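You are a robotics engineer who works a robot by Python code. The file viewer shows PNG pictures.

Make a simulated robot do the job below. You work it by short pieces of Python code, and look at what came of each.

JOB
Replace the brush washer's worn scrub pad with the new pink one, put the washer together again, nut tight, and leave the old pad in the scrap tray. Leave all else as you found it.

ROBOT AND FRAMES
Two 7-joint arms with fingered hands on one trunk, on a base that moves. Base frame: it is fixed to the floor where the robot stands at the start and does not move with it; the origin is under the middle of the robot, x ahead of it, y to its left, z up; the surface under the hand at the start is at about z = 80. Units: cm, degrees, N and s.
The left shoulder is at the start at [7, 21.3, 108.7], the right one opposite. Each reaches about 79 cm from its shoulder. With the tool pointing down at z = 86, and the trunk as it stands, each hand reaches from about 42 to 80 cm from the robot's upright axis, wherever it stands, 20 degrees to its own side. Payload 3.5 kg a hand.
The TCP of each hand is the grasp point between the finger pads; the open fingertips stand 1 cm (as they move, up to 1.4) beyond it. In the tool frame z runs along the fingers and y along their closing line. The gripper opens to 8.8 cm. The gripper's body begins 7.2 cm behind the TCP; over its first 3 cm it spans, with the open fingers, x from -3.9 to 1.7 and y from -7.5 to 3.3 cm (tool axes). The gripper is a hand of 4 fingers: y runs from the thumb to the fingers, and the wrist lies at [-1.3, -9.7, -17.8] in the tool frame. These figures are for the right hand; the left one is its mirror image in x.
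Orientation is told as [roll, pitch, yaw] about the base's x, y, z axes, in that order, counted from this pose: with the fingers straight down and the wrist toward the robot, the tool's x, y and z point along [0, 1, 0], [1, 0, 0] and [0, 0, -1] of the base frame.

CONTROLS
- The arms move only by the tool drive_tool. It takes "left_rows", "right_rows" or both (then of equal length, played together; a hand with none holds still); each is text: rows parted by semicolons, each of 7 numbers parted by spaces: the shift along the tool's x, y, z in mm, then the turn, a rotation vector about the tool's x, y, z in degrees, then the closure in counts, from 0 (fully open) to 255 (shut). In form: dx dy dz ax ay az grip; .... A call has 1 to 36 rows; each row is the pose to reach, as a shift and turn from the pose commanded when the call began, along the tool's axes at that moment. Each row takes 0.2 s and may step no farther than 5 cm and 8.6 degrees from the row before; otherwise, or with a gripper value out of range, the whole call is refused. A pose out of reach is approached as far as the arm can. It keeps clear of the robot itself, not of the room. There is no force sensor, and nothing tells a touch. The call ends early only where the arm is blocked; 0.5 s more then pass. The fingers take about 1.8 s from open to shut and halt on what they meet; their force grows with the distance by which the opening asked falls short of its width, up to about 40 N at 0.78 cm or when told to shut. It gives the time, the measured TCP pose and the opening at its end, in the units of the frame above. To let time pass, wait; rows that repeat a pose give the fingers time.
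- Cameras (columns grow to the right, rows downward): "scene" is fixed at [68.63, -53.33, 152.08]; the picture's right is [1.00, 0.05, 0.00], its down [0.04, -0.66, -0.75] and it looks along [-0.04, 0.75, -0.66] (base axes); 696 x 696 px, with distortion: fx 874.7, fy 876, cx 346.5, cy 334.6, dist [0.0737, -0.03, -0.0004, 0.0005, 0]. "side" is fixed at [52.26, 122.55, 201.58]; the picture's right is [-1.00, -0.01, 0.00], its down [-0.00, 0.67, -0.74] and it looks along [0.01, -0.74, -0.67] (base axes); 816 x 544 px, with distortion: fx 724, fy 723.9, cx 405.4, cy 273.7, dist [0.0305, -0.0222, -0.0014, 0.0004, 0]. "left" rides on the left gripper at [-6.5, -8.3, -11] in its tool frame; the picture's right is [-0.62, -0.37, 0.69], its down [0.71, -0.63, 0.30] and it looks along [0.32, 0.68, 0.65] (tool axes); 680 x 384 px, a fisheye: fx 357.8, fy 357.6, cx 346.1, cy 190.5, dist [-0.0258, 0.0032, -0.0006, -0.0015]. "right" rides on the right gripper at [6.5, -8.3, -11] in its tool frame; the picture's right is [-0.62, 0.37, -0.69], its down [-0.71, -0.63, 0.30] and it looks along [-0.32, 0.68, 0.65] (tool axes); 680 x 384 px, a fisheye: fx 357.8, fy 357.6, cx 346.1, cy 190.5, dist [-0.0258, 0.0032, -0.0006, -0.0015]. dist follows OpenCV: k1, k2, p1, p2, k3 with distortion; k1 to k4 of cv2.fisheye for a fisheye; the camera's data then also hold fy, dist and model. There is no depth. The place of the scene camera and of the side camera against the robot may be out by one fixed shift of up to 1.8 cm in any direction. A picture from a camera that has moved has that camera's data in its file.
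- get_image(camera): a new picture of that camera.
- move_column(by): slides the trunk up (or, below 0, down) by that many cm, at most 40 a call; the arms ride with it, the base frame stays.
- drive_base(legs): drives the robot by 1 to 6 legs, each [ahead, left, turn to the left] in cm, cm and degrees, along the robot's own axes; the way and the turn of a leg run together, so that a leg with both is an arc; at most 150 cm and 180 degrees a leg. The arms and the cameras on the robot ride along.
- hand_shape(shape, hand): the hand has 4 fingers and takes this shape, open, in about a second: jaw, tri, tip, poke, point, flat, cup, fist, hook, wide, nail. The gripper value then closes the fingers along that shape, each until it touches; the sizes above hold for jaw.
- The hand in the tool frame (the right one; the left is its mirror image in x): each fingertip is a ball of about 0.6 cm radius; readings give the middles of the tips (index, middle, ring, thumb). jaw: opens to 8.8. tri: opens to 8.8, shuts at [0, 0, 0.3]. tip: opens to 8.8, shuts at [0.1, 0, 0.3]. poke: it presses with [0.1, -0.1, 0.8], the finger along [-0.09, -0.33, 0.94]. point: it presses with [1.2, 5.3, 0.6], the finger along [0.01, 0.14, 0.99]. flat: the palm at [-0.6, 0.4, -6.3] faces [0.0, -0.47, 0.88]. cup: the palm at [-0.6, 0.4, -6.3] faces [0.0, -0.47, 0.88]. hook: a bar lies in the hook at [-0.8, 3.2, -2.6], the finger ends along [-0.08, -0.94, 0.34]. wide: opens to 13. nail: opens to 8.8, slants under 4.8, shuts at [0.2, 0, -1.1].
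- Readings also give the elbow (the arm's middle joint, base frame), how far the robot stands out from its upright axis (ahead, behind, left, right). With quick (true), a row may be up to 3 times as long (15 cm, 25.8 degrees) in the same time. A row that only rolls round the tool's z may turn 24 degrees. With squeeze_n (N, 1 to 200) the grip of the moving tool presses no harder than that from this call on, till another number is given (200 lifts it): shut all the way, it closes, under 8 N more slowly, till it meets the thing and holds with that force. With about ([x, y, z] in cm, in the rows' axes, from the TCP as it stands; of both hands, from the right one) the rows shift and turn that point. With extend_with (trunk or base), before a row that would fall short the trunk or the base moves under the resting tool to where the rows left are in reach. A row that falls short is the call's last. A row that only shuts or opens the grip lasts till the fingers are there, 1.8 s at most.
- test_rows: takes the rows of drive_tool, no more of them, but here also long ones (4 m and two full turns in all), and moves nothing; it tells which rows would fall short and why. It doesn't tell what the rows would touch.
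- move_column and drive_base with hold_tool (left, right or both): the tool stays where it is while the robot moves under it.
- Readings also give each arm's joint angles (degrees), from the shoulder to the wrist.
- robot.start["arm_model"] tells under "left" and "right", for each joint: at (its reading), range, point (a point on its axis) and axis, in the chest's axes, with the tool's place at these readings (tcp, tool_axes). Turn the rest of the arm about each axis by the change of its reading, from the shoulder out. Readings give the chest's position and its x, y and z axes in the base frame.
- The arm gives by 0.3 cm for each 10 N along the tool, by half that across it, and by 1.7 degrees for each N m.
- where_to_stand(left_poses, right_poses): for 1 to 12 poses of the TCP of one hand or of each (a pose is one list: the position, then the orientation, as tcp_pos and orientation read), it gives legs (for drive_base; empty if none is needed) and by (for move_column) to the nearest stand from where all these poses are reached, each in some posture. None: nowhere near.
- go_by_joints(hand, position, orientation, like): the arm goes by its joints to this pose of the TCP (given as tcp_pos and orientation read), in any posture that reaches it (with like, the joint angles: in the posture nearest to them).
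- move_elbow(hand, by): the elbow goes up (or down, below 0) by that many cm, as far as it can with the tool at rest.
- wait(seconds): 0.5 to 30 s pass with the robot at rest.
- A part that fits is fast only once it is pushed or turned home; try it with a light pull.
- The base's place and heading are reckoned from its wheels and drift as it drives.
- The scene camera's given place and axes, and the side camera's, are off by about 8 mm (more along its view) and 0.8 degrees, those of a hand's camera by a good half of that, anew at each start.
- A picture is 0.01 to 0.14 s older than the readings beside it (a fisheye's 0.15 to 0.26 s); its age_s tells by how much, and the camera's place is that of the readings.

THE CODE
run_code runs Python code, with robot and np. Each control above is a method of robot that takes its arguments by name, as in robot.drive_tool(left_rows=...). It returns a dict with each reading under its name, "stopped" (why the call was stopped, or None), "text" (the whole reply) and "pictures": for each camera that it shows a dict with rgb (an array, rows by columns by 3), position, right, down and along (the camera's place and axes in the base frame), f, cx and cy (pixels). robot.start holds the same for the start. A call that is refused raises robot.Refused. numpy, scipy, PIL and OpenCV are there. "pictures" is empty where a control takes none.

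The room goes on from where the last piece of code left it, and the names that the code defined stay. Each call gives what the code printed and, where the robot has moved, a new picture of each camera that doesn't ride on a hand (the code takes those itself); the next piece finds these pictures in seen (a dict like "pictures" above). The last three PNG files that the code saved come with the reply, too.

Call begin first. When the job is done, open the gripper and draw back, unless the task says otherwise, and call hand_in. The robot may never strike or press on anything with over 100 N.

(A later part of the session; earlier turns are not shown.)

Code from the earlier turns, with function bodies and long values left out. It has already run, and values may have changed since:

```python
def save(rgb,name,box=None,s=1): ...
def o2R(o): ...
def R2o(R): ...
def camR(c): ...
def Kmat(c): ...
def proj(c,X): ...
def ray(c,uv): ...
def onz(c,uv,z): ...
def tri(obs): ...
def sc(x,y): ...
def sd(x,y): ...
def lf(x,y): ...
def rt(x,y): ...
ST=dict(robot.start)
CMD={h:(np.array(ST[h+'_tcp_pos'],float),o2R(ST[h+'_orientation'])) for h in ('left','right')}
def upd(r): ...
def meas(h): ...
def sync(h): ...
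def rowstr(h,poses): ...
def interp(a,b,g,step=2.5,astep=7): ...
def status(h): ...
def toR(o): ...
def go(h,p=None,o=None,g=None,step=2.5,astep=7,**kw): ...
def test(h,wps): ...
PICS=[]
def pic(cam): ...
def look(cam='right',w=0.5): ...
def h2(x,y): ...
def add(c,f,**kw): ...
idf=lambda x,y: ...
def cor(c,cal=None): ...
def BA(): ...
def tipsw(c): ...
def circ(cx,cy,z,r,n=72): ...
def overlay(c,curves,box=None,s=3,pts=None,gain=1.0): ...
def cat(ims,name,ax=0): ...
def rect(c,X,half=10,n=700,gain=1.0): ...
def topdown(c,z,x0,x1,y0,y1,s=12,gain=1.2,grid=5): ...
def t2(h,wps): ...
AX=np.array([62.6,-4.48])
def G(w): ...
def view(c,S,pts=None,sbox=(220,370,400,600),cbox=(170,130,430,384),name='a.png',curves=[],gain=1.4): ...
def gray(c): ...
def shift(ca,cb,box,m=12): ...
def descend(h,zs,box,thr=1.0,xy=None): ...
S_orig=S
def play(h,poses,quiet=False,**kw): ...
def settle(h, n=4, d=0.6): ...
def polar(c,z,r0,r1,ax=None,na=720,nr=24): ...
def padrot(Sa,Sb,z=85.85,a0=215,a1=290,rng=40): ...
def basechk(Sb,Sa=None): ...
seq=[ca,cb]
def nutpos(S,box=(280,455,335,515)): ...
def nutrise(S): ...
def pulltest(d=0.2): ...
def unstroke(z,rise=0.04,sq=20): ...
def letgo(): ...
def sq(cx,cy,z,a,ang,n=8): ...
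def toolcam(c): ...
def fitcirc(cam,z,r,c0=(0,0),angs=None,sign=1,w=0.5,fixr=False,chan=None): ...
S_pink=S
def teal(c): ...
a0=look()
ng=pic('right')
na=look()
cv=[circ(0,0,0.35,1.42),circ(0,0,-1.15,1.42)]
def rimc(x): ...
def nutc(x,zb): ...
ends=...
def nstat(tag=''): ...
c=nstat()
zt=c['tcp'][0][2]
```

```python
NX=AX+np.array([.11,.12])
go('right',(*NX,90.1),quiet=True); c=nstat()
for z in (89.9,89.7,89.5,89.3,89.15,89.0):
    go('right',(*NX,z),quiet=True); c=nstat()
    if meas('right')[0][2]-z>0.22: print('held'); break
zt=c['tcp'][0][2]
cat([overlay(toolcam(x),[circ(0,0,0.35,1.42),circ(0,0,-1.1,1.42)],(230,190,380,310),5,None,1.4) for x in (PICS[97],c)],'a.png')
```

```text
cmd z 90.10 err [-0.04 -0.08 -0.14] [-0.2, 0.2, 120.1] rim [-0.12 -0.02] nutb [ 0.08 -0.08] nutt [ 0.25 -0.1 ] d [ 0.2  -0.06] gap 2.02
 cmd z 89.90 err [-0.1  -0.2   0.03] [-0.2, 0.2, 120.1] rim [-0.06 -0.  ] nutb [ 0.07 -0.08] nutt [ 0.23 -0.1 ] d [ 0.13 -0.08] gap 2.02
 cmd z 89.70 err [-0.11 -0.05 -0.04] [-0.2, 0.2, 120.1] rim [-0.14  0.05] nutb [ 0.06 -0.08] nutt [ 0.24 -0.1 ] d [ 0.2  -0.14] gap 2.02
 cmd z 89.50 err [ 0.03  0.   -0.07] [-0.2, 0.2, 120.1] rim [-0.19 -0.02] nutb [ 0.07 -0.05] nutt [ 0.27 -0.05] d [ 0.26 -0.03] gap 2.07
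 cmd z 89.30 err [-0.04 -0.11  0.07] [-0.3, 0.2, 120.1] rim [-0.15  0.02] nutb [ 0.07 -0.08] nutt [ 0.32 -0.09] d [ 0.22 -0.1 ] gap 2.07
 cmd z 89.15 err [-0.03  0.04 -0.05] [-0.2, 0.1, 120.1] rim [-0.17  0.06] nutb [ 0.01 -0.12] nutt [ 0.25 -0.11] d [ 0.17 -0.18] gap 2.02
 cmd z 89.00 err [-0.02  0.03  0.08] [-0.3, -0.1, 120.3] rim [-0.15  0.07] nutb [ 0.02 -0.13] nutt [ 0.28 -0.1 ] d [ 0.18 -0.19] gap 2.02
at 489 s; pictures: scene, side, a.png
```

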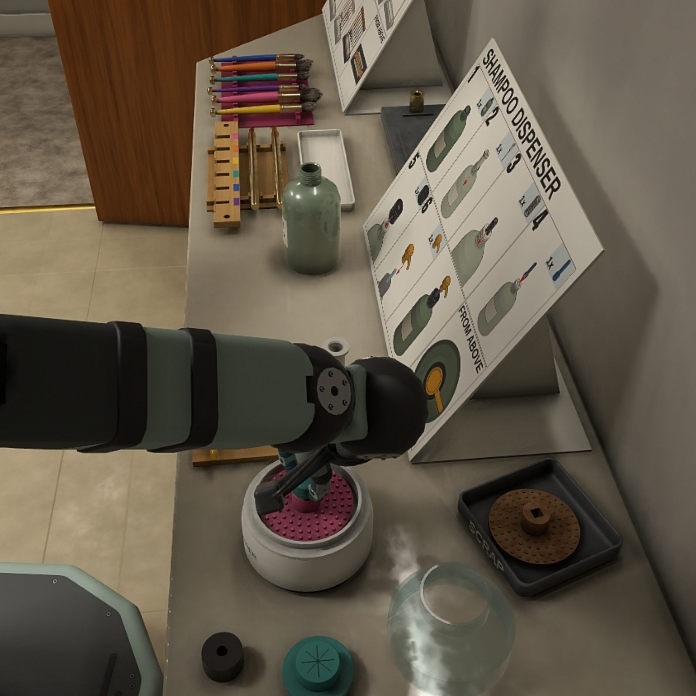

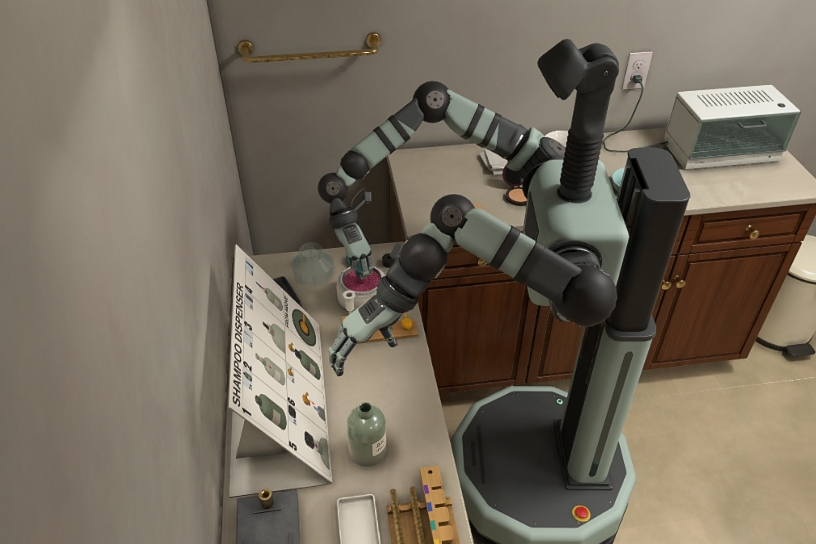

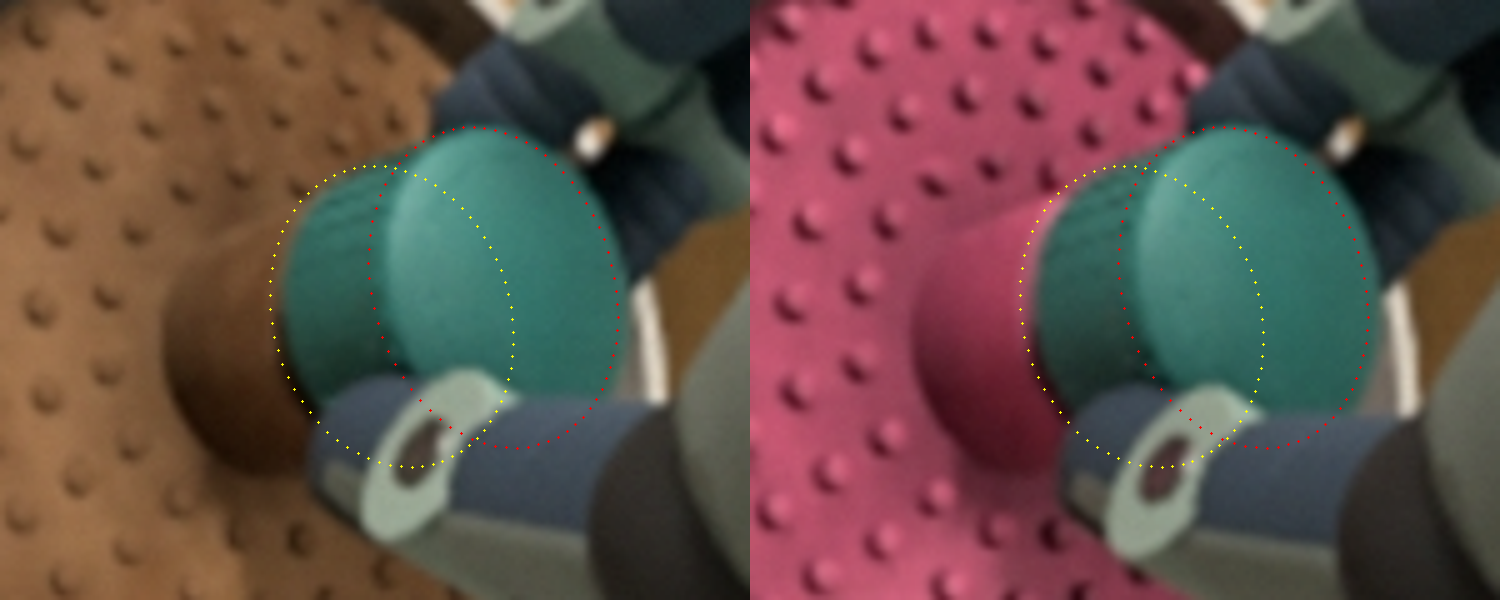

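```python
go('right',(*NX,88.95),quiet=True)
go('right',(62.65,-4.41,88.93),(0,0,70),astep=4,quiet=True,squeeze_n=18); c=nstat()
go('right',(62.62,-4.42,88.92),(0,0,20),astep=4,quiet=True); c=nstat()
go('right',(62.6,-4.42,88.9),(0,0,-30),astep=4,quiet=True); c=nstat()
go('right',(62.6,-4.42,89.15),quiet=True)
p,sn,sp,a,b=pulltest(0.3); status('right')
S=pic('scene'); basechk(S)
cat([overlay(x,[],(200,170,400,340),3.5,None,1.4) for x in(a,b)],'a.png')
```

```text
cmd z 88.93 err [ 0.18 -0.03  0.08] [-0.4, -0.2, 69.8] rim [-0.15  0.06] nutb [ 0.1  -0.13] nutt [ 0.16 -0.09] d [ 0.25 -0.19] gap 1.95
 cmd z 88.92 err [ 0.14 -0.19 -0.05] [-0.1, -0.6, 20.0] rim [-0.2   0.08] nutb [ 0.11 -0.13] nutt [ 0.26 -0.16] d [ 0.3 -0.2] gap 1.93
 cmd z 88.90 err [ 0.03 -0.08 -0.03] [-0.2, -0.2, -29.9] rim [-0.18  0.08] nutb [ 0.1  -0.11] nutt [ 0.18 -0.1 ] d [ 0.28 -0.19] gap 1.93
 pull dz 0.12 nut [-0.71  0.01  0.99] pad [-0.3  -0.17  0.97]
right t 502.0 pos [62.54 -4.54 89.02] ori [-0.2, -0.1, -29.8] gap 1.92 err [-0.06 -0.12 -0.43] 0.3 J [129.4, -2.2, 51.5, 106.0, 68.1, -0.6, 39.7] stop None
 label [ 0.05 -0.14  1.  ] bottom [ 0.1  -0.11  0.99] right [0.13 0.24 0.99]
at 502 s; pictures: scene, side, a.png
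```

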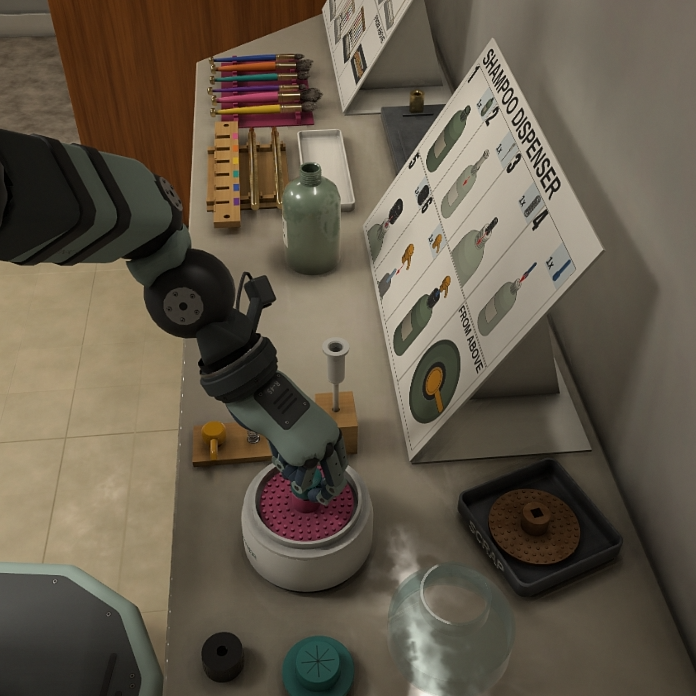

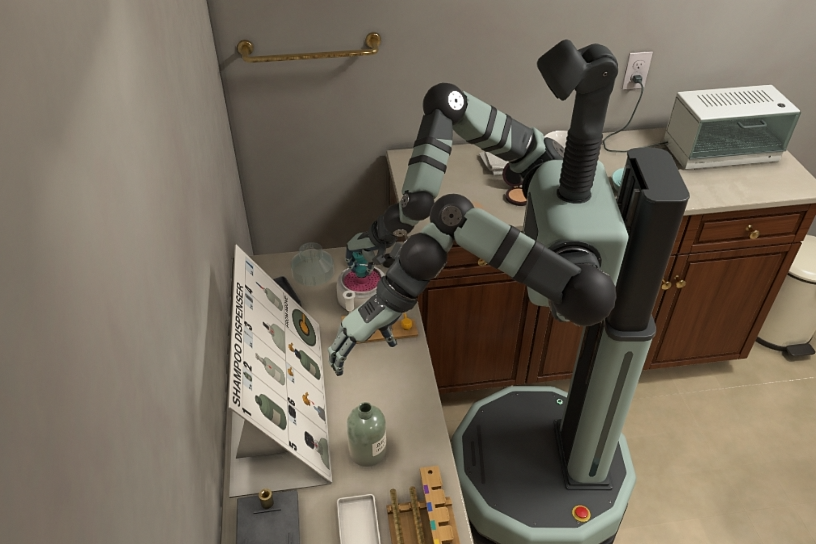

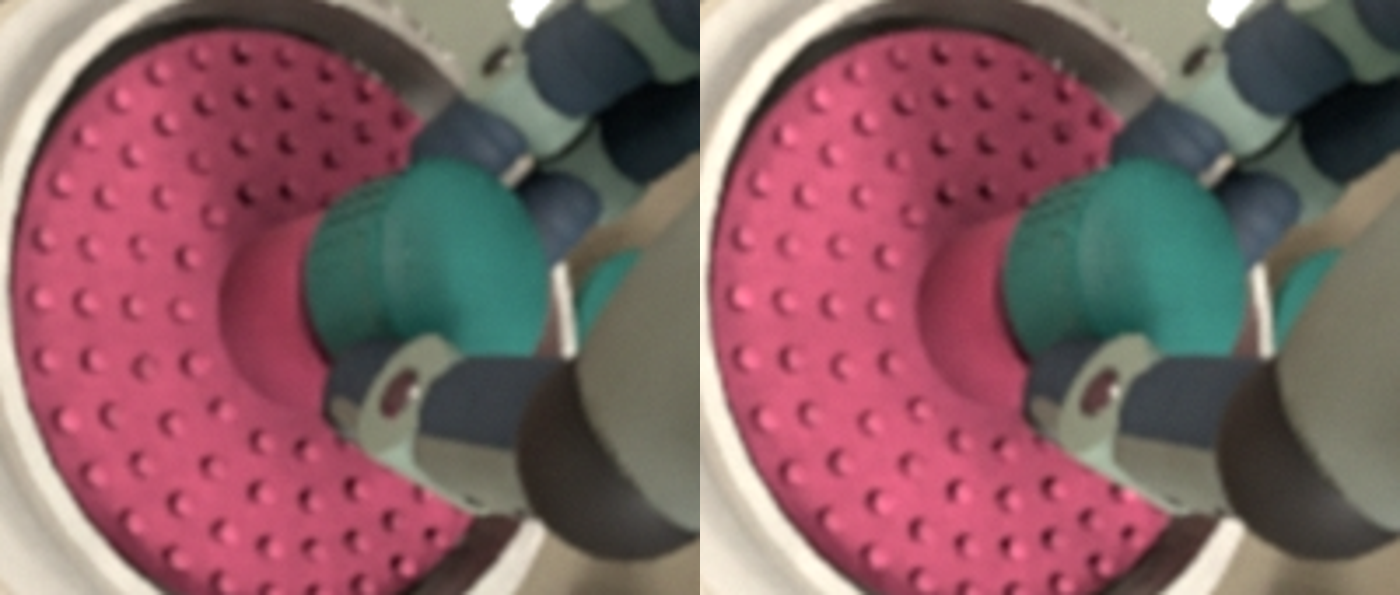

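```python
go('right',(62.6,-4.42,89.0),quiet=True)
S2=letgo(); RISE=[nutrise(S2)]
AS=np.array([62.61,-4.43])
def instroke(z,sq=20,drop=0.06,y0=120,y1=-30,parts=3):
    go('right',(*AS,92),(0,0,y0),g=G(4.4),astep=8,quiet=True)
    go('right',(*AS,z),step=1,quiet=True)
    go('right',g=255,squeeze_n=sq,quiet=True); upd(robot.wait(seconds=0.7))
    for i in range(1,parts+1):
        go('right',(*AS,z-drop*i/parts),(0,0,y0+(y1-y0)*i/parts),astep=5,quiet=True)
        t=ST['right_fingertips']; print('  ',meas('right')[0],ST['right_orientation'],'tipx',t[0][0],t[1][0],t[3][0],'twist %.2f'%((t[0][0]+t[1][0])/2-t[3][0]))
for k in range(3):
    instroke(88.85+max(0,RISE[-1][0])); S2=letgo(); RISE.append(nutrise(S2))
cat([overlay(x,[],(275,450,340,525),7,None,1.6) for x in(S_orig,S2)],'a.png')
```

```text
rise [0.42 0.48 0.43] [305.67 480.79 870.51 463.91 498.54]
 label [ 0.05 -0.13  1.  ] bottom [ 0.12 -0.1   0.99] right [0.22 0.39 0.99]
   [62.65 -4.58 89.13] [-0.1, -0.2, 70.2] tipx 0.81 -0.79 0.01 twist 0.00
   [62.76 -4.49 89.07] [-0.1, -0.2, 20.0] tipx 0.67 -0.85 -0.07 twist -0.02
   [62.68 -4.63 89.1 ] [-0.2, 0.0, -30.0] tipx 0.75 -0.85 -0.07 twist 0.02
 rise [0.36 0.42 0.39] [305.66 481.22 866.68 464.38 498.8 ]
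 label [ 0.06 -0.13  0.99] bottom [ 0.11 -0.09  0.99] right [0.2  0.37 0.99]
   [62.54 -4.48 89.18] [0.1, 0.0, 69.9] tipx 0.69 -0.86 -0.04 twist -0.05
   [62.55 -4.54 89.13] [-0.1, -0.2, 19.8] tipx 0.84 -0.86 -0.04 twist 0.03
   [62.63 -4.5  89.07] [0.3, -0.1, -29.8] tipx 0.84 -0.88 -0.11 twist 0.09
 rise [0.32 0.33 0.36] [305.67 481.56 858.05 464.96 499.03]
 label [ 0.05 -0.12  0.99] bottom [ 0.11 -0.1   0.99] right [0.2  0.38 0.99]
   [62.62 -4.52 89.04] [-0.1, 0.1, 70.0] tipx 0.86 -0.71 0.02 twist 0.06
   [62.67 -4.5  89.03] [0.0, 0.2, 19.8] tipx 0.86 -0.77 0.07 twist -0.03
   [62.6  -4.4  89.02] [0.2, -0.2, -29.9] tipx 0.81 -0.77 -0.06 twist 0.08
 rise [0.27 0.26 0.32] [305.67 481.87 852.74 465.48 499.29]
 label [ 0.05 -0.13  1.  ] bottom [ 0.12 -0.1   0.99] right [0.21 0.38 0.99]
at 566 s; pictures: scene, side, a.png
```

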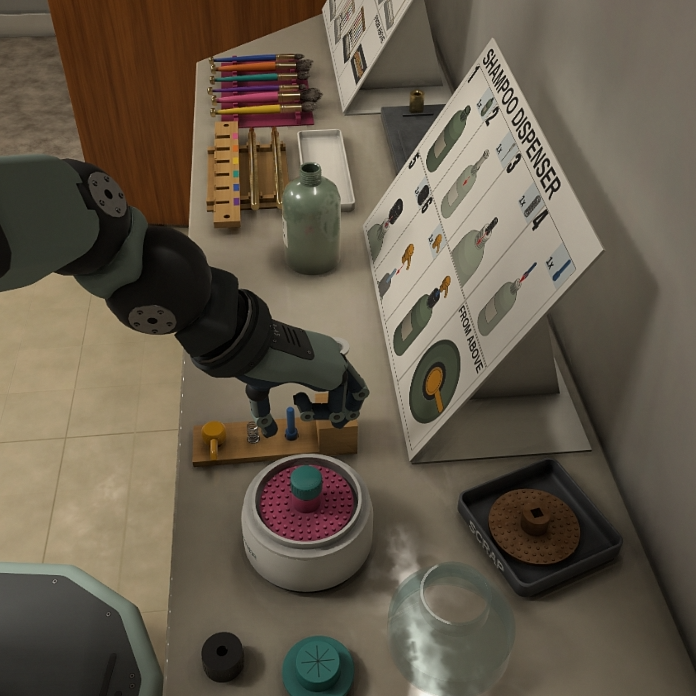

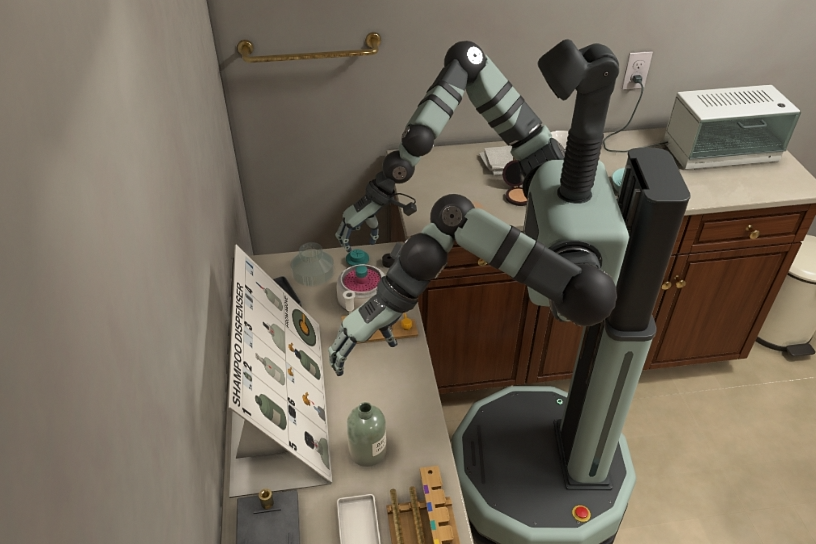

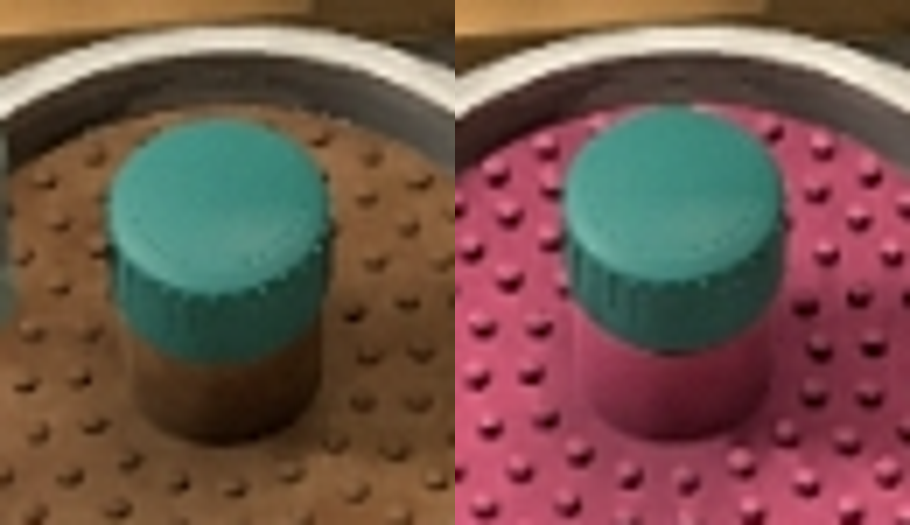

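```python
for k in range(4):
    instroke(88.85+max(0,RISE[-1][0])); S2=letgo(); RISE.append(nutrise(S2)); print(padrot(S_pink,S2,rng=12))
    if RISE[-2][0]-RISE[-1][0]<0.02: break
cat([overlay(x,[],(275,450,340,525),7,None,1.6) for x in(S_orig,S2)],'a.png')
```

```text
[62.7  -4.59 89.07] [0.1, -0.1, 70.1] tipx 0.69 -0.81 0.0 twist -0.06
   [62.51 -4.45 89.14] [0.2, -0.1, 20.0] tipx 0.69 -0.78 -0.08 twist 0.03
   [62.62 -4.5  88.95] [0.4, -0.2, -29.9] tipx 0.69 -0.84 0.03 twist -0.11
 rise [0.22 0.14 0.31] [305.68 482.23 843.48 466.35 499.41]
 label [ 0.05 -0.12  0.99] bottom [ 0.12 -0.1   0.99] right [0.2  0.36 0.99]
(0.0, np.float64(0.99))
   [62.58 -4.52 89.09] [0.0, 0.0, 69.9] tipx 0.81 -0.77 -0.04 twist 0.06
   [62.53 -4.46 89.08] [0.0, -0.2, 20.1] tipx 0.7 -0.73 -0.04 twist 0.02
   [62.71 -4.31 89.23] [0.1, 0.0, -29.8] tipx 0.7 -0.59 -0.04 twist 0.10
 rise [0.18 0.1  0.27] [305.76 482.5  847.65 466.61 499.66]
 label [ 0.06 -0.14  0.99] bottom [ 0.11 -0.09  0.99] right [0.22 0.38 0.99]
(0.0, np.float64(0.99))
   [62.71 -4.67 89.01] [0.1, 0.0, 69.9] tipx 0.68 -0.78 -0.15 twist 0.10
   [62.68 -4.7  88.99] [0.0, 0.0, 19.9] tipx 0.68 -0.78 0.11 twist -0.16
   [62.53 -4.58 88.97] [0.0, 0.1, -29.8] tipx 0.71 -0.78 -0.06 twist 0.02
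 rise [0.14 0.04 0.23] [305.74 482.81 843.21 467.01 499.95]
 label [ 0.06 -0.12  0.99] bottom [ 0.1  -0.09  0.99] right [0.2  0.36 0.99]
(0.0, np.float64(0.99))
   [62.45 -4.41 88.92] [0.1, 0.3, 70.3] tipx 0.88 -0.7 -0.06 twist 0.15
   [62.56 -4.32 88.95] [0.2, 0.0, 20.3] tipx 0.82 -0.7 -0.06 twist 0.12
   [62.86 -4.32 88.78] [0.3, -0.3, -29.8] tipx 0.81 -0.7 -0.06 twist 0.12
 rise [ 0.09 -0.    0.18] [305.75 483.13 848.66 467.35 500.31]
 label [ 0.05 -0.11  0.99] bottom [ 0.13 -0.09  0.99] right [0.2  0.37 0.99]
(0.0, np.float64(0.99))
at 643 s; pictures: scene, side, a.png
```

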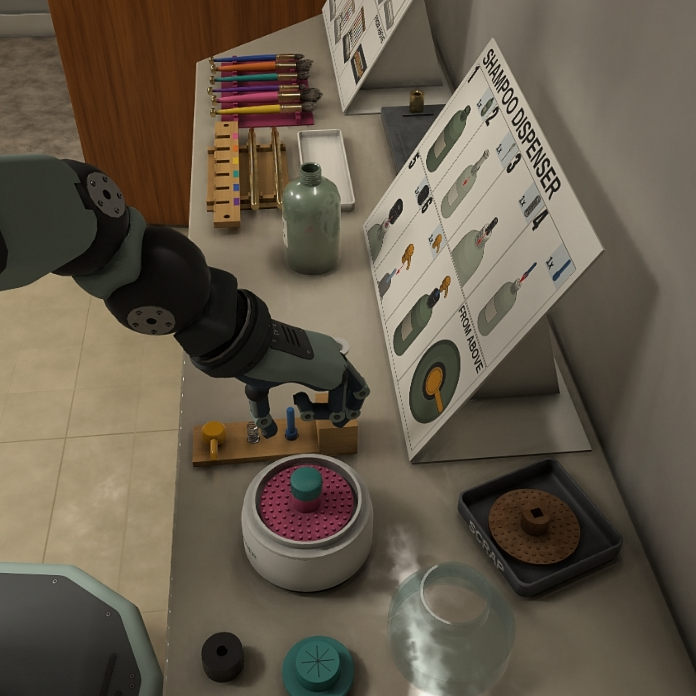

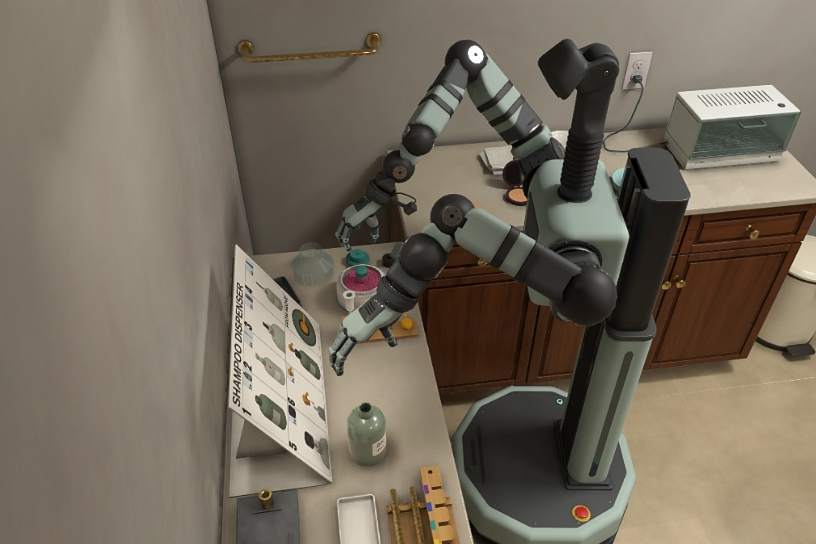

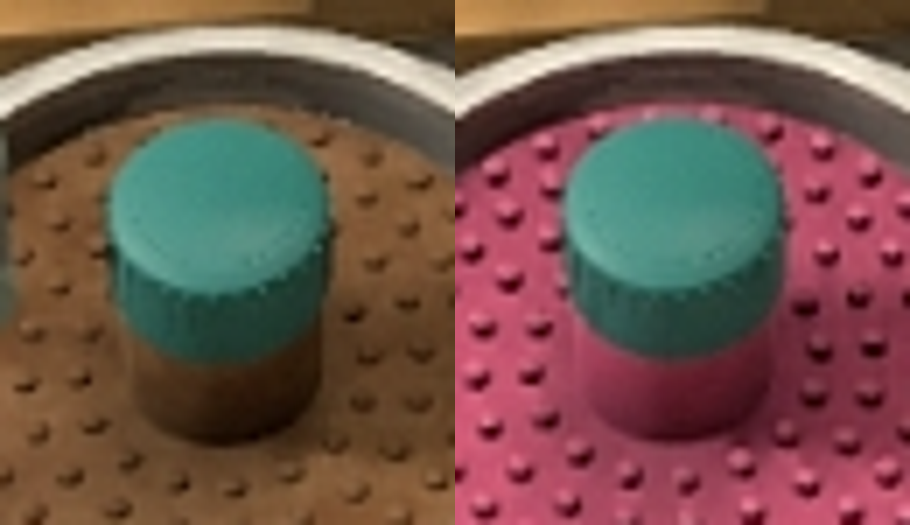

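```python
def careful(z,sq=22,y0=120,y1=-30,d=15,maxrot=2.0):
    go('right',(*AS,92),(0,0,y0),g=G(4.4),astep=8,quiet=True)
    go('right',(*AS,z),step=1,quiet=True)
    go('right',g=255,squeeze_n=sq,quiet=True); upd(robot.wait(seconds=0.7))
    r0=padrot(S_pink,pic('scene'),a0=250,a1=320,rng=9)[0]; out=[pic('right')]
    for y in np.arange(y0-d,y1-1,-d):
        go('right',(*AS,z-0.04*(y0-y)/150),(0,0,y),astep=4,quiet=True); S=pic('scene'); pr=padrot(S_pink,S,a0=250,a1=320,rng=9); out.append(pic('right'))
        t=ST['right_fingertips']; print('  ',y,meas('right')[0],ST['right_orientation'],'tipx',t[0][0],t[1][0],t[3][0],'twist %.2f'%((t[0][0]+t[1][0])/2-t[3][0]),'pad',pr[0],float(pr[1]),'label',shift(S_orig,S,(240,540,265,565),6))
        if abs(pr[0]-r0)>=maxrot: print('turning along'); return out,True
    return out,False
out,tn=careful(88.92)
if not tn:
    S2=letgo(); RISE.append(nutrise(S2))
cat([cat([overlay(x,[],(270,200,370,290),2.6,None,1.6) for x in out[i:i+6]],None) for i in (0,6) if out[i:i+6]],'a.png',1)
```

```text
105 [62.73 -4.47 88.92] [-0.3, 0.1, 105.3] tipx 0.79 -0.76 -0.13 twist 0.15 pad 0.0 0.99 label [ 0.06 -0.16  1.  ]
   90 [62.64 -4.48 88.84] [-0.2, 0.0, 90.0] tipx 0.78 -0.8 0.07 twist -0.08 pad 0.0 0.98 label [ 0.06 -0.15  1.  ]
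   75 [62.64 -4.53 88.83] [-0.2, -0.1, 75.1] tipx 0.78 -0.68 -0.1 twist 0.15 pad 0.0 0.97 label [ 0.05 -0.13  1.  ]
   60 [62.73 -4.66 88.86] [-0.1, -0.3, 60.1] tipx 0.61 -0.68 0.0 twist -0.04 pad 0.0 0.96 label [ 0.06 -0.13  1.  ]
   45 [62.56 -4.65 88.86] [-0.2, -0.2, 45.2] tipx 0.64 -0.78 0.15 twist -0.22 pad 0.0 0.95 label [ 0.06 -0.15  1.  ]
   30 [62.54 -4.6  88.85] [0.0, -0.3, 30.2] tipx 0.78 -0.66 -0.19 twist 0.25 pad 0.0 0.95 label [ 0.06 -0.15  1.  ]
   15 [62.55 -4.63 88.89] [0.1, 0.0, 15.2] tipx 0.76 -0.66 -0.12 twist 0.17 pad 0.0 0.98 label [ 0.06 -0.17  1.  ]
   0 [62.54 -4.67 88.84] [-0.2, -0.1, 0.1] tipx 0.84 -0.66 -0.12 twist 0.21 pad 0.0 0.99 label [ 0.06 -0.17  1.  ]
   -15 [62.49 -4.68 88.82] [-0.2, -0.2, -15.2] tipx 0.72 -0.66 0.07 twist -0.04 pad 0.0 0.99 label [ 0.05 -0.16  1.  ]
   -30 [62.46 -4.67 88.84] [0.0, 0.1, -29.9] tipx 0.72 -0.66 0.07 twist -0.04 pad 0.0 0.99 label [ 0.07 -0.17  1.  ]
 rise [ 0.07 -0.03  0.15] [305.66 483.3  837.57 467.56 500.5 ]
 label [ 0.05 -0.13  1.  ] bottom [ 0.12 -0.1   0.99] right [0.2  0.36 0.99]
at 668 s; pictures: scene, side, a.png
```

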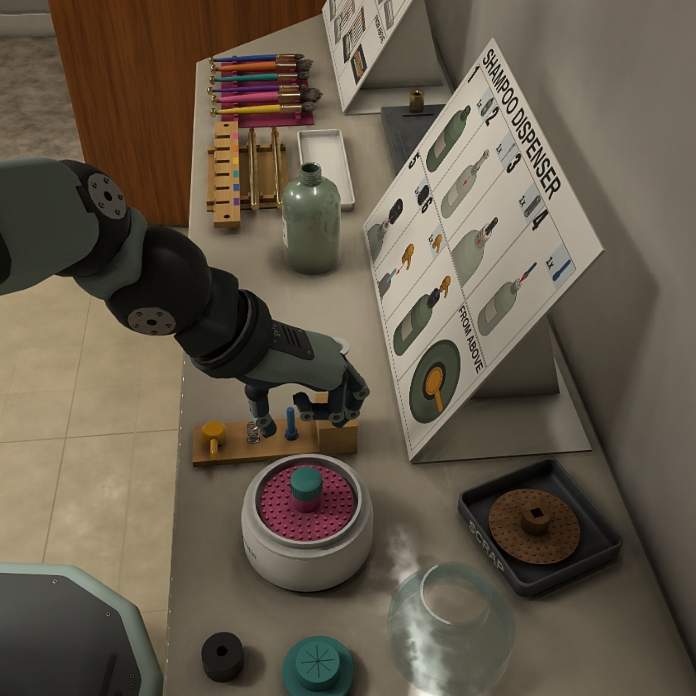

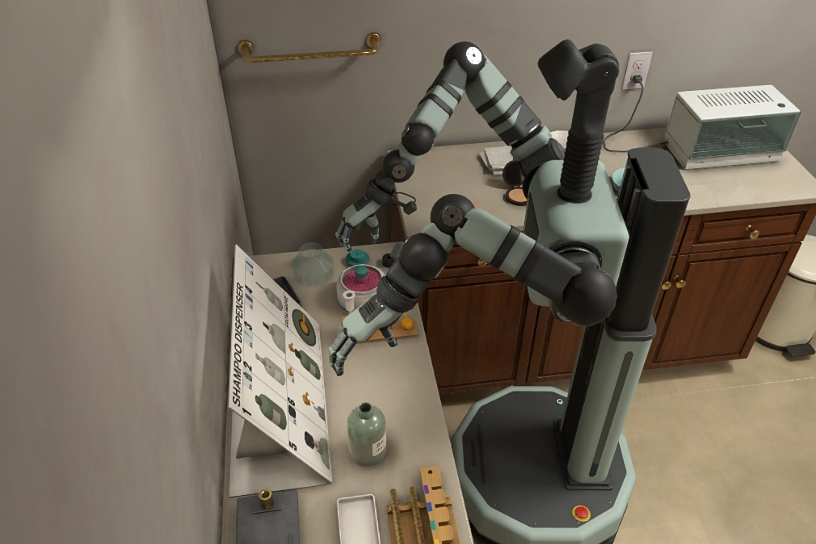

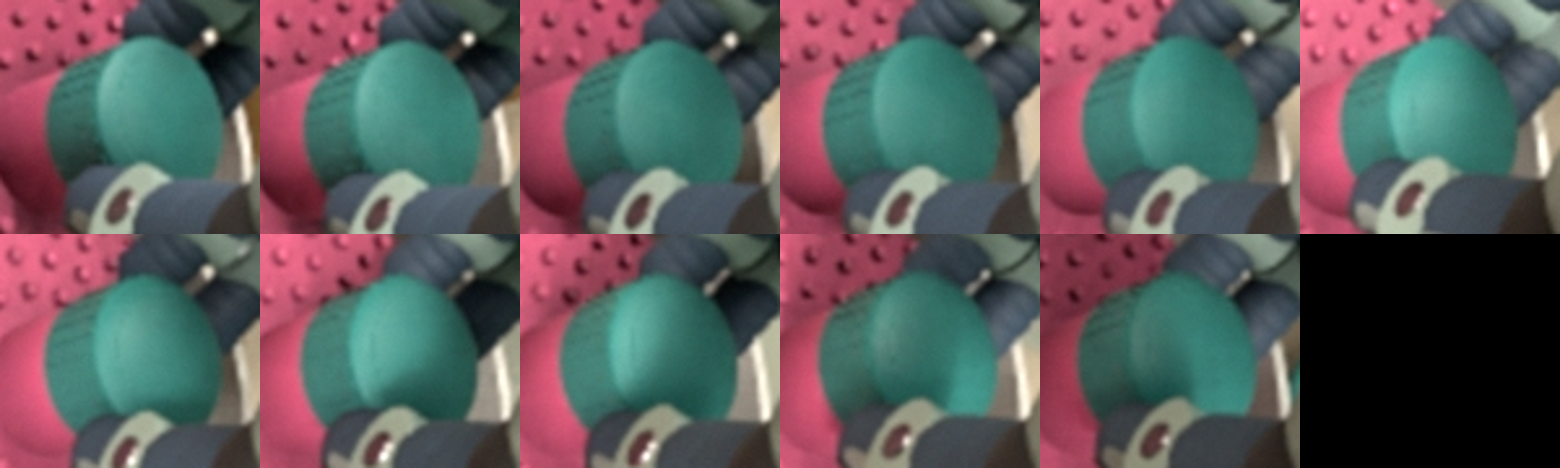

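```python
out,tn=careful(88.88)
if not tn:
    S2=letgo(); RISE.append(nutrise(S2))
cat([cat([overlay(x,[],(270,200,370,290),2.6,None,1.6) for x in out[i:i+6]],None) for i in (0,6) if out[i:i+6]],'a.png',1)
```

```text
105 [62.56 -4.52 88.99] [-0.1, -0.1, 104.9] tipx 0.82 -0.56 -0.11 twist 0.24 pad 0.0 0.99 label [ 0.04 -0.14  1.  ]
   90 [62.62 -4.51 89.  ] [0.2, 0.1, 90.3] tipx 0.82 -0.81 0.23 twist -0.23 pad 0.0 0.98 label [ 0.05 -0.13  1.  ]
   75 [62.58 -4.53 89.  ] [0.1, 0.0, 75.5] tipx 0.82 -0.78 0.02 twist -0.00 pad 0.0 0.98 label [ 0.05 -0.14  1.  ]
   60 [62.58 -4.52 89.01] [-0.3, -0.1, 60.1] tipx 0.82 -0.78 0.02 twist -0.00 pad 0.0 0.97 label [ 0.04 -0.12  1.  ]
   45 [62.61 -4.48 89.  ] [0.1, 0.0, 45.2] tipx 0.84 -0.82 0.02 twist -0.01 pad 0.0 0.95 label [ 0.06 -0.15  1.  ]
   30 [62.62 -4.52 89.  ] [0.0, -0.2, 30.2] tipx 0.84 -0.82 0.02 twist -0.01 pad 0.0 0.97 label [ 0.05 -0.14  1.  ]
   15 [62.79 -4.6  89.01] [0.2, -0.4, 15.2] tipx 0.84 -0.69 -0.08 twist 0.16 pad 0.0 0.98 label [ 0.04 -0.15  1.  ]
   0 [62.79 -4.62 89.  ] [0.2, -0.3, 0.2] tipx 0.9 -0.69 -0.08 twist 0.19 pad 0.0 0.98 label [ 0.05 -0.14  1.  ]
   -15 [62.68 -4.51 88.94] [0.3, -0.3, -14.8] tipx 0.92 -0.69 -0.01 twist 0.13 pad 0.0 0.98 label [ 0.06 -0.18  1.  ]
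   -30 [62.7  -4.49 88.94] [0.2, -0.3, -29.4] tipx 0.85 -0.59 0.08 twist 0.05 pad 0.0 0.98 label [ 0.05 -0.16  1.  ]
 rise [ 0.03 -0.06  0.13] [305.75 483.61 845.36 467.74 500.69]
 label [ 0.05 -0.12  1.  ] bottom [ 0.1  -0.1   0.99] right [0.21 0.37 0.99]
at 692 s; pictures: scene, side, a.png
```

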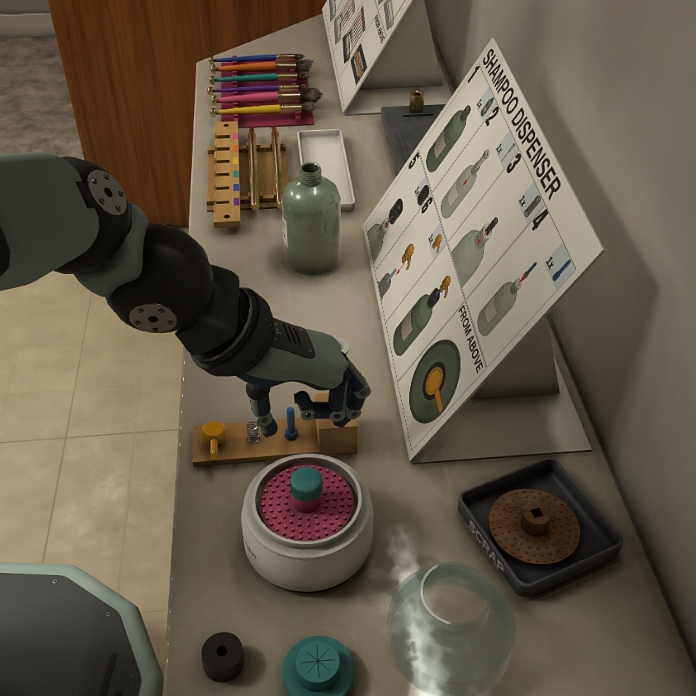

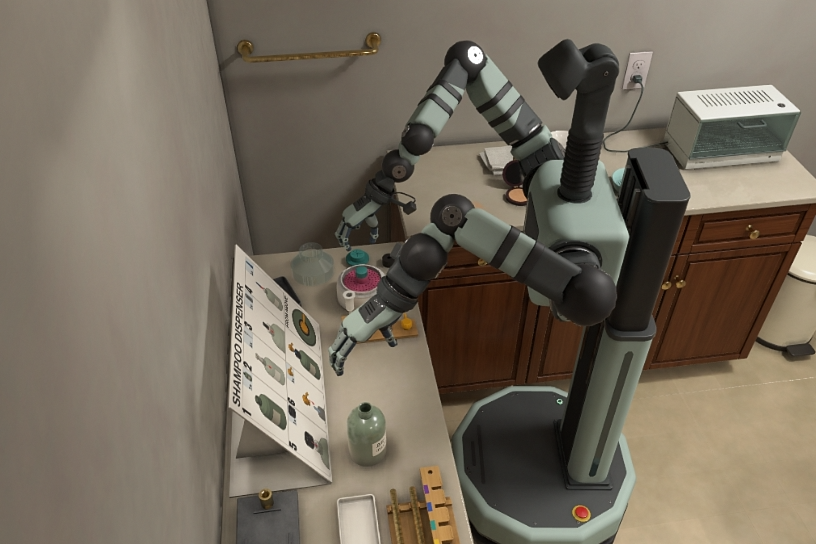

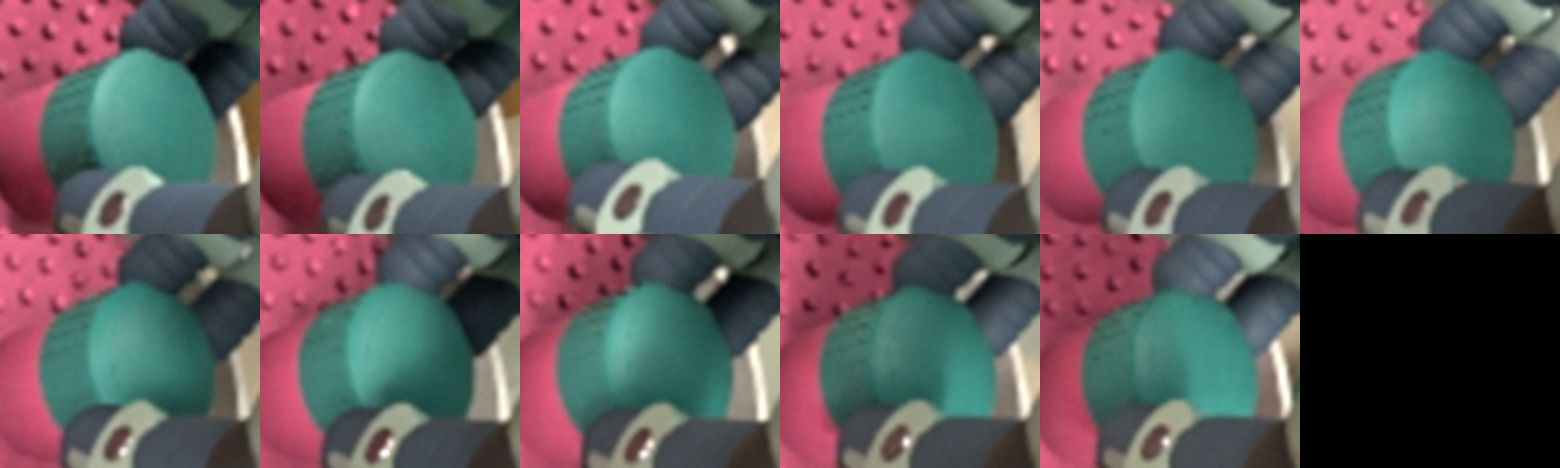

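```python
S_prev=S2
out,tn=careful(88.72,sq=25,y0=90,y1=0,d=10)
S2=letgo(); RISE.append(nutrise(S2))
cat([cat([overlay(x,[],(270,200,370,290),2.6,None,1.6) for x in out[i:i+6]],None) for i in (0,6) if out[i:i+6]],'a.png',1)
cat([overlay(x,[],(283,460,330,515),10,None,1.8) for x in(S_orig,S_prev,S2)],'b.png')
```

```text
80 [62.51 -4.51 88.77] [0.2, 0.0, 80.7] tipx 0.71 -0.88 -0.34 twist 0.26 pad 0.0 0.97 label [ 0.05 -0.14  1.  ]
   70 [62.53 -4.52 88.78] [0.1, -0.2, 70.5] tipx 0.71 -0.5 -0.5 twist 0.60 pad 0.0 0.97 label [ 0.05 -0.14  1.  ]
   60 [62.68 -4.61 88.76] [-0.1, 0.0, 60.8] tipx 0.71 -0.89 -0.14 twist 0.05 pad 0.0 0.95 label [ 0.06 -0.14  1.  ]
   50 [62.68 -4.64 88.75] [0.3, -0.3, 50.8] tipx 0.68 -0.89 -0.14 twist 0.04 pad 0.0 0.94 label [ 0.07 -0.14  1.  ]
   40 [62.5  -4.61 88.66] [-0.1, -0.2, 40.7] tipx 0.83 -1.05 0.23 twist -0.34 pad 0.0 0.96 label [ 0.05 -0.15  1.  ]
   30 [62.55 -4.61 88.67] [-0.2, -0.1, 30.6] tipx 0.82 -0.73 0.12 twist -0.08 pad 0.0 0.96 label [ 0.06 -0.17  1.  ]
   20 [62.56 -4.51 88.69] [0.1, -0.3, 20.7] tipx 0.85 -0.55 -0.18 twist 0.33 pad 0.0 0.97 label [ 0.06 -0.16  1.  ]
   10 [62.53 -4.46 88.69] [0.3, -0.3, 10.7] tipx 0.75 -0.78 -0.13 twist 0.11 pad 0.0 0.97 label [ 0.05 -0.16  1.  ]
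   0 [62.68 -5.04 88.67] [-0.1, -0.3, 0.5] tipx 0.88 -0.71 0.11 twist -0.02 pad 0.0 0.97 label [ 0.06 -0.16  1.  ]
 rise [ 0.02 -0.08  0.12] [305.73 483.65 843.61 467.87 500.71]
 label [ 0.06 -0.13  1.  ] bottom [ 0.12 -0.09  0.99] right [0.19 0.36 0.99]
at 714 s; pictures: scene, side, a.png, b.png
```

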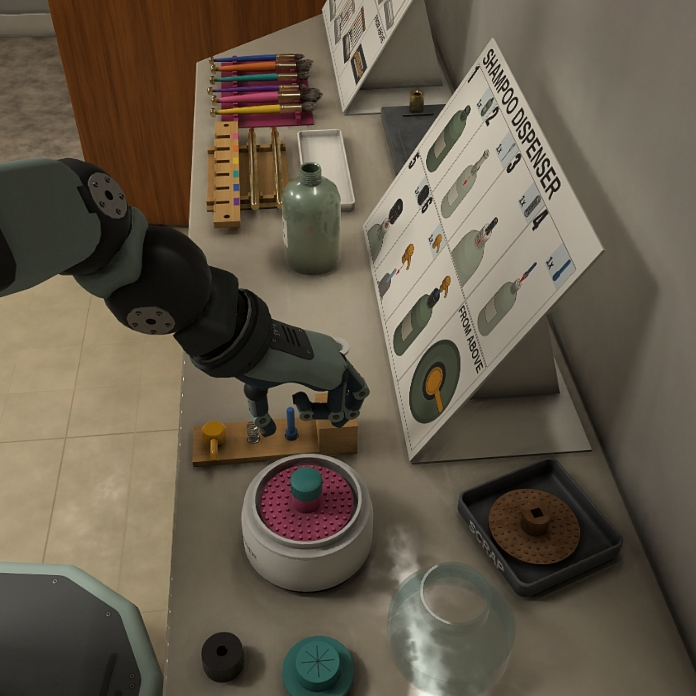

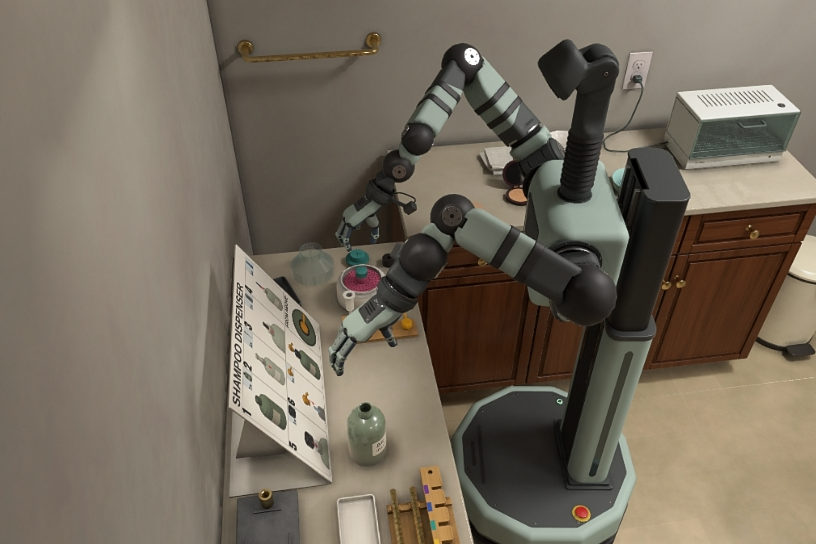

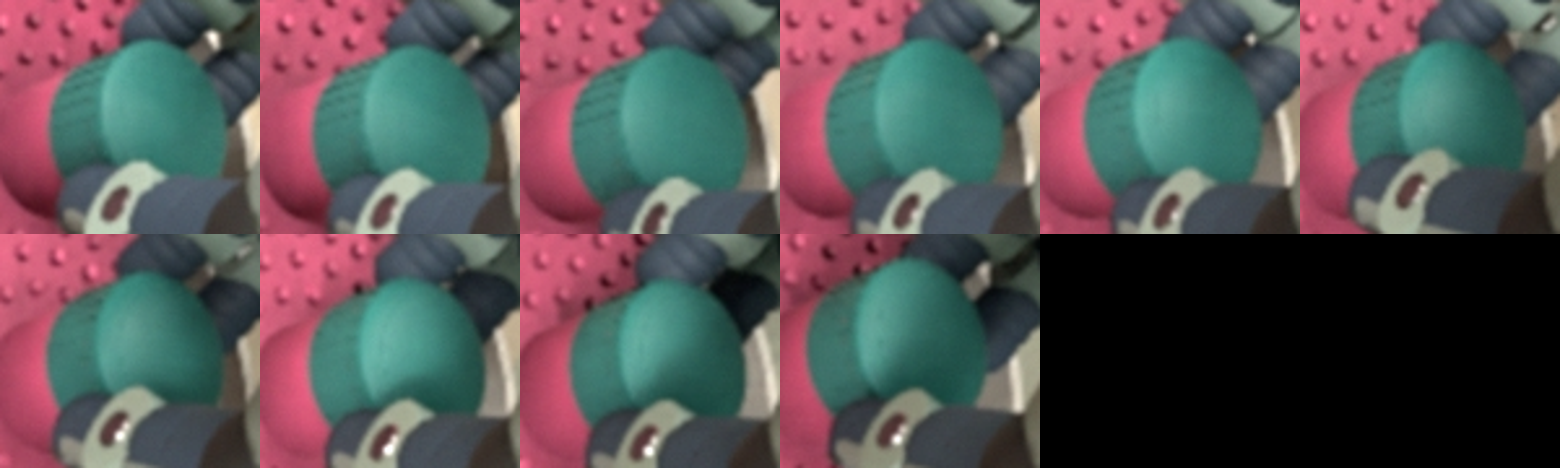

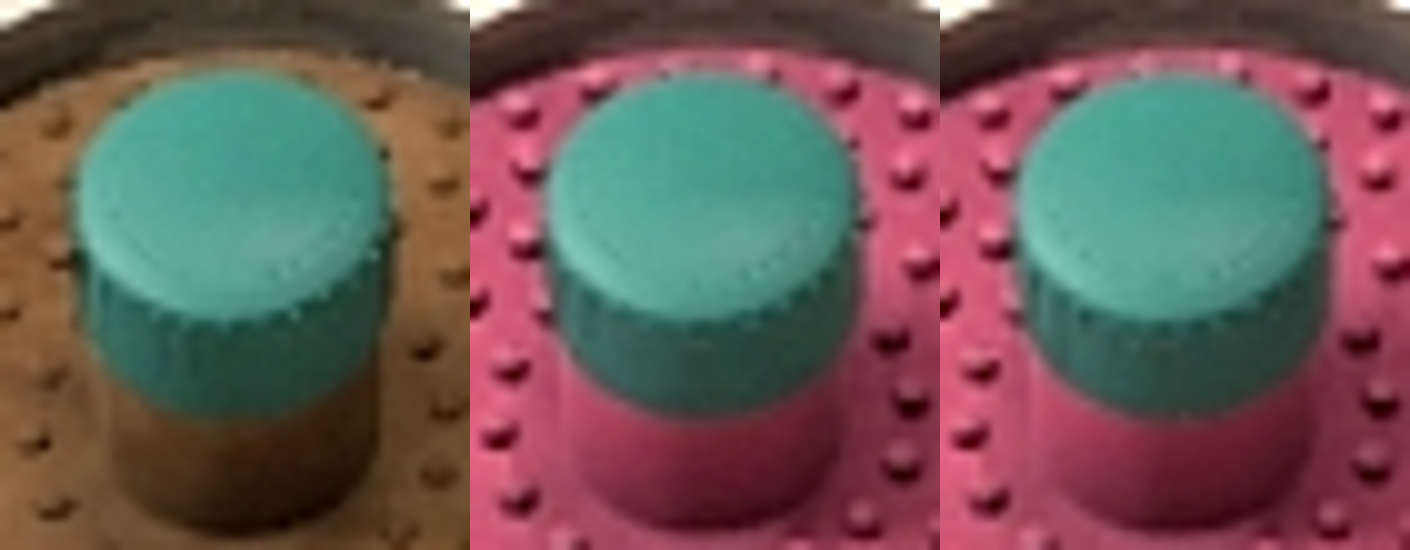

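```python
def edgepos(S):
    g=np.asarray(S['rgb']).astype(float)[...,1]; col=g[486:499,300:312].mean(1)
    hi=col[:3].mean(); lo=col[-3:].mean(); return 486+((col-lo)/(hi-lo)).sum(), hi, lo
scs=[x for x in PICS if x['cam']=='scene']
def avgpic(n=6):
    return dict(S2,rgb=np.mean([np.asarray(pic('scene')['rgb']).astype(float) for i in range(n)],0))
S_t1=avgpic()
for nm,x in (('orig',S_orig),('prev',S_prev),('now',S2),('nowavg',S_t1)): print(nm,edgepos(x),nutpos(x))
print(np.array(RISE)[:,0]*10)
print(shift(S_orig,S2,(297,484,315,498),3),shift(S_orig,S_prev,(297,484,315,498),3))
```

```text
orig (np.float64(491.56410256410254), np.float64(89.80555555555556), np.float64(39.97222222222222)) [305.77 483.8  919.53 467.32 501.57]
prev (np.float64(491.5816686251469), np.float64(89.3888888888889), np.float64(42.111111111111114)) [305.75 483.61 845.36 467.74 500.69]
now (np.float64(491.6615475487301), np.float64(89.02777777777779), np.float64(42.0)) [305.73 483.65 843.61 467.87 500.71]
nowavg (np.float64(491.6475936357348), np.float64(88.87037037037038), np.float64(42.023148148148145)) [305.72 483.64 843.03 467.86 500.7 ]
[4.25 3.65 3.17 2.72 2.22 1.83 1.39 0.94 0.7  0.26 0.21]
[-0.42  0.02  0.99] [-0.29 -0.02  1.  ]
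at 714 s; pictures: none, as the robot has not moved
```

```python
out,tn=careful(88.72,sq=34,y0=60,y1=20,d=8)
S2=letgo(); S_t2=avgpic()
print(edgepos(S_t1),edgepos(S_t2),nutpos(S_t1),nutpos(S_t2))
d=np.abs(np.asarray(S_t2['rgb'])*np.asarray(S_t1['rgb'])[460:515,283:330].mean()/np.asarray(S_t2['rgb'])[460:515,283:330].mean()-np.asarray(S_t1['rgb']))*8
cat([overlay(x,[],(283,460,330,515),10,None,g) for x,g in((S_t1,2),(S_t2,2),(dict(S_t2,rgb=d),1))],'b.png')
```

```text
52 [62.52 -4.65 88.63] [-0.2, -0.4, 52.4] tipx 0.75 -0.81 -0.22 twist 0.19 pad 0.0 0.94 label [ 0.06 -0.14  1.  ]
   44 [62.53 -4.69 88.62] [0.2, -0.3, 44.6] tipx 0.42 -1.31 -0.41 twist -0.04 pad 0.0 0.93 label [ 0.05 -0.13  1.  ]
   36 [62.71 -4.59 88.7 ] [-0.2, -0.3, 36.5] tipx 0.42 -1.2 -0.6 twist 0.21 pad 0.0 0.93 label [ 0.05 -0.13  1.  ]
   28 [62.75 -4.81 88.73] [0.1, -0.5, 28.1] tipx 0.42 -0.84 -0.46 twist 0.25 pad 0.0 0.91 label [ 0.06 -0.16  1.  ]
   20 [62.71 -4.81 88.76] [0.0, -0.4, 20.0] tipx 0.42 -0.84 -0.82 twist 0.61 pad 0.0 0.93 label [ 0.06 -0.15  1.  ]
 rise [ 0.02 -0.08  0.12] [305.74 483.65 842.92 467.87 500.72]
 label [ 0.06 -0.12  0.99] bottom [ 0.12 -0.09  0.99] right [0.21 0.36 0.99]
(np.float64(491.6475936357348), np.float64(88.87037037037038), np.float64(42.023148148148145)) (np.float64(491.58121253807604), np.float64(89.04166666666667), np.float64(41.925925925925924)) [305.72 483.64 843.03 467.86 500.7 ] [305.72 483.64 843.18 467.88 500.71]
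at 729 s; pictures: scene, side, b.png
```

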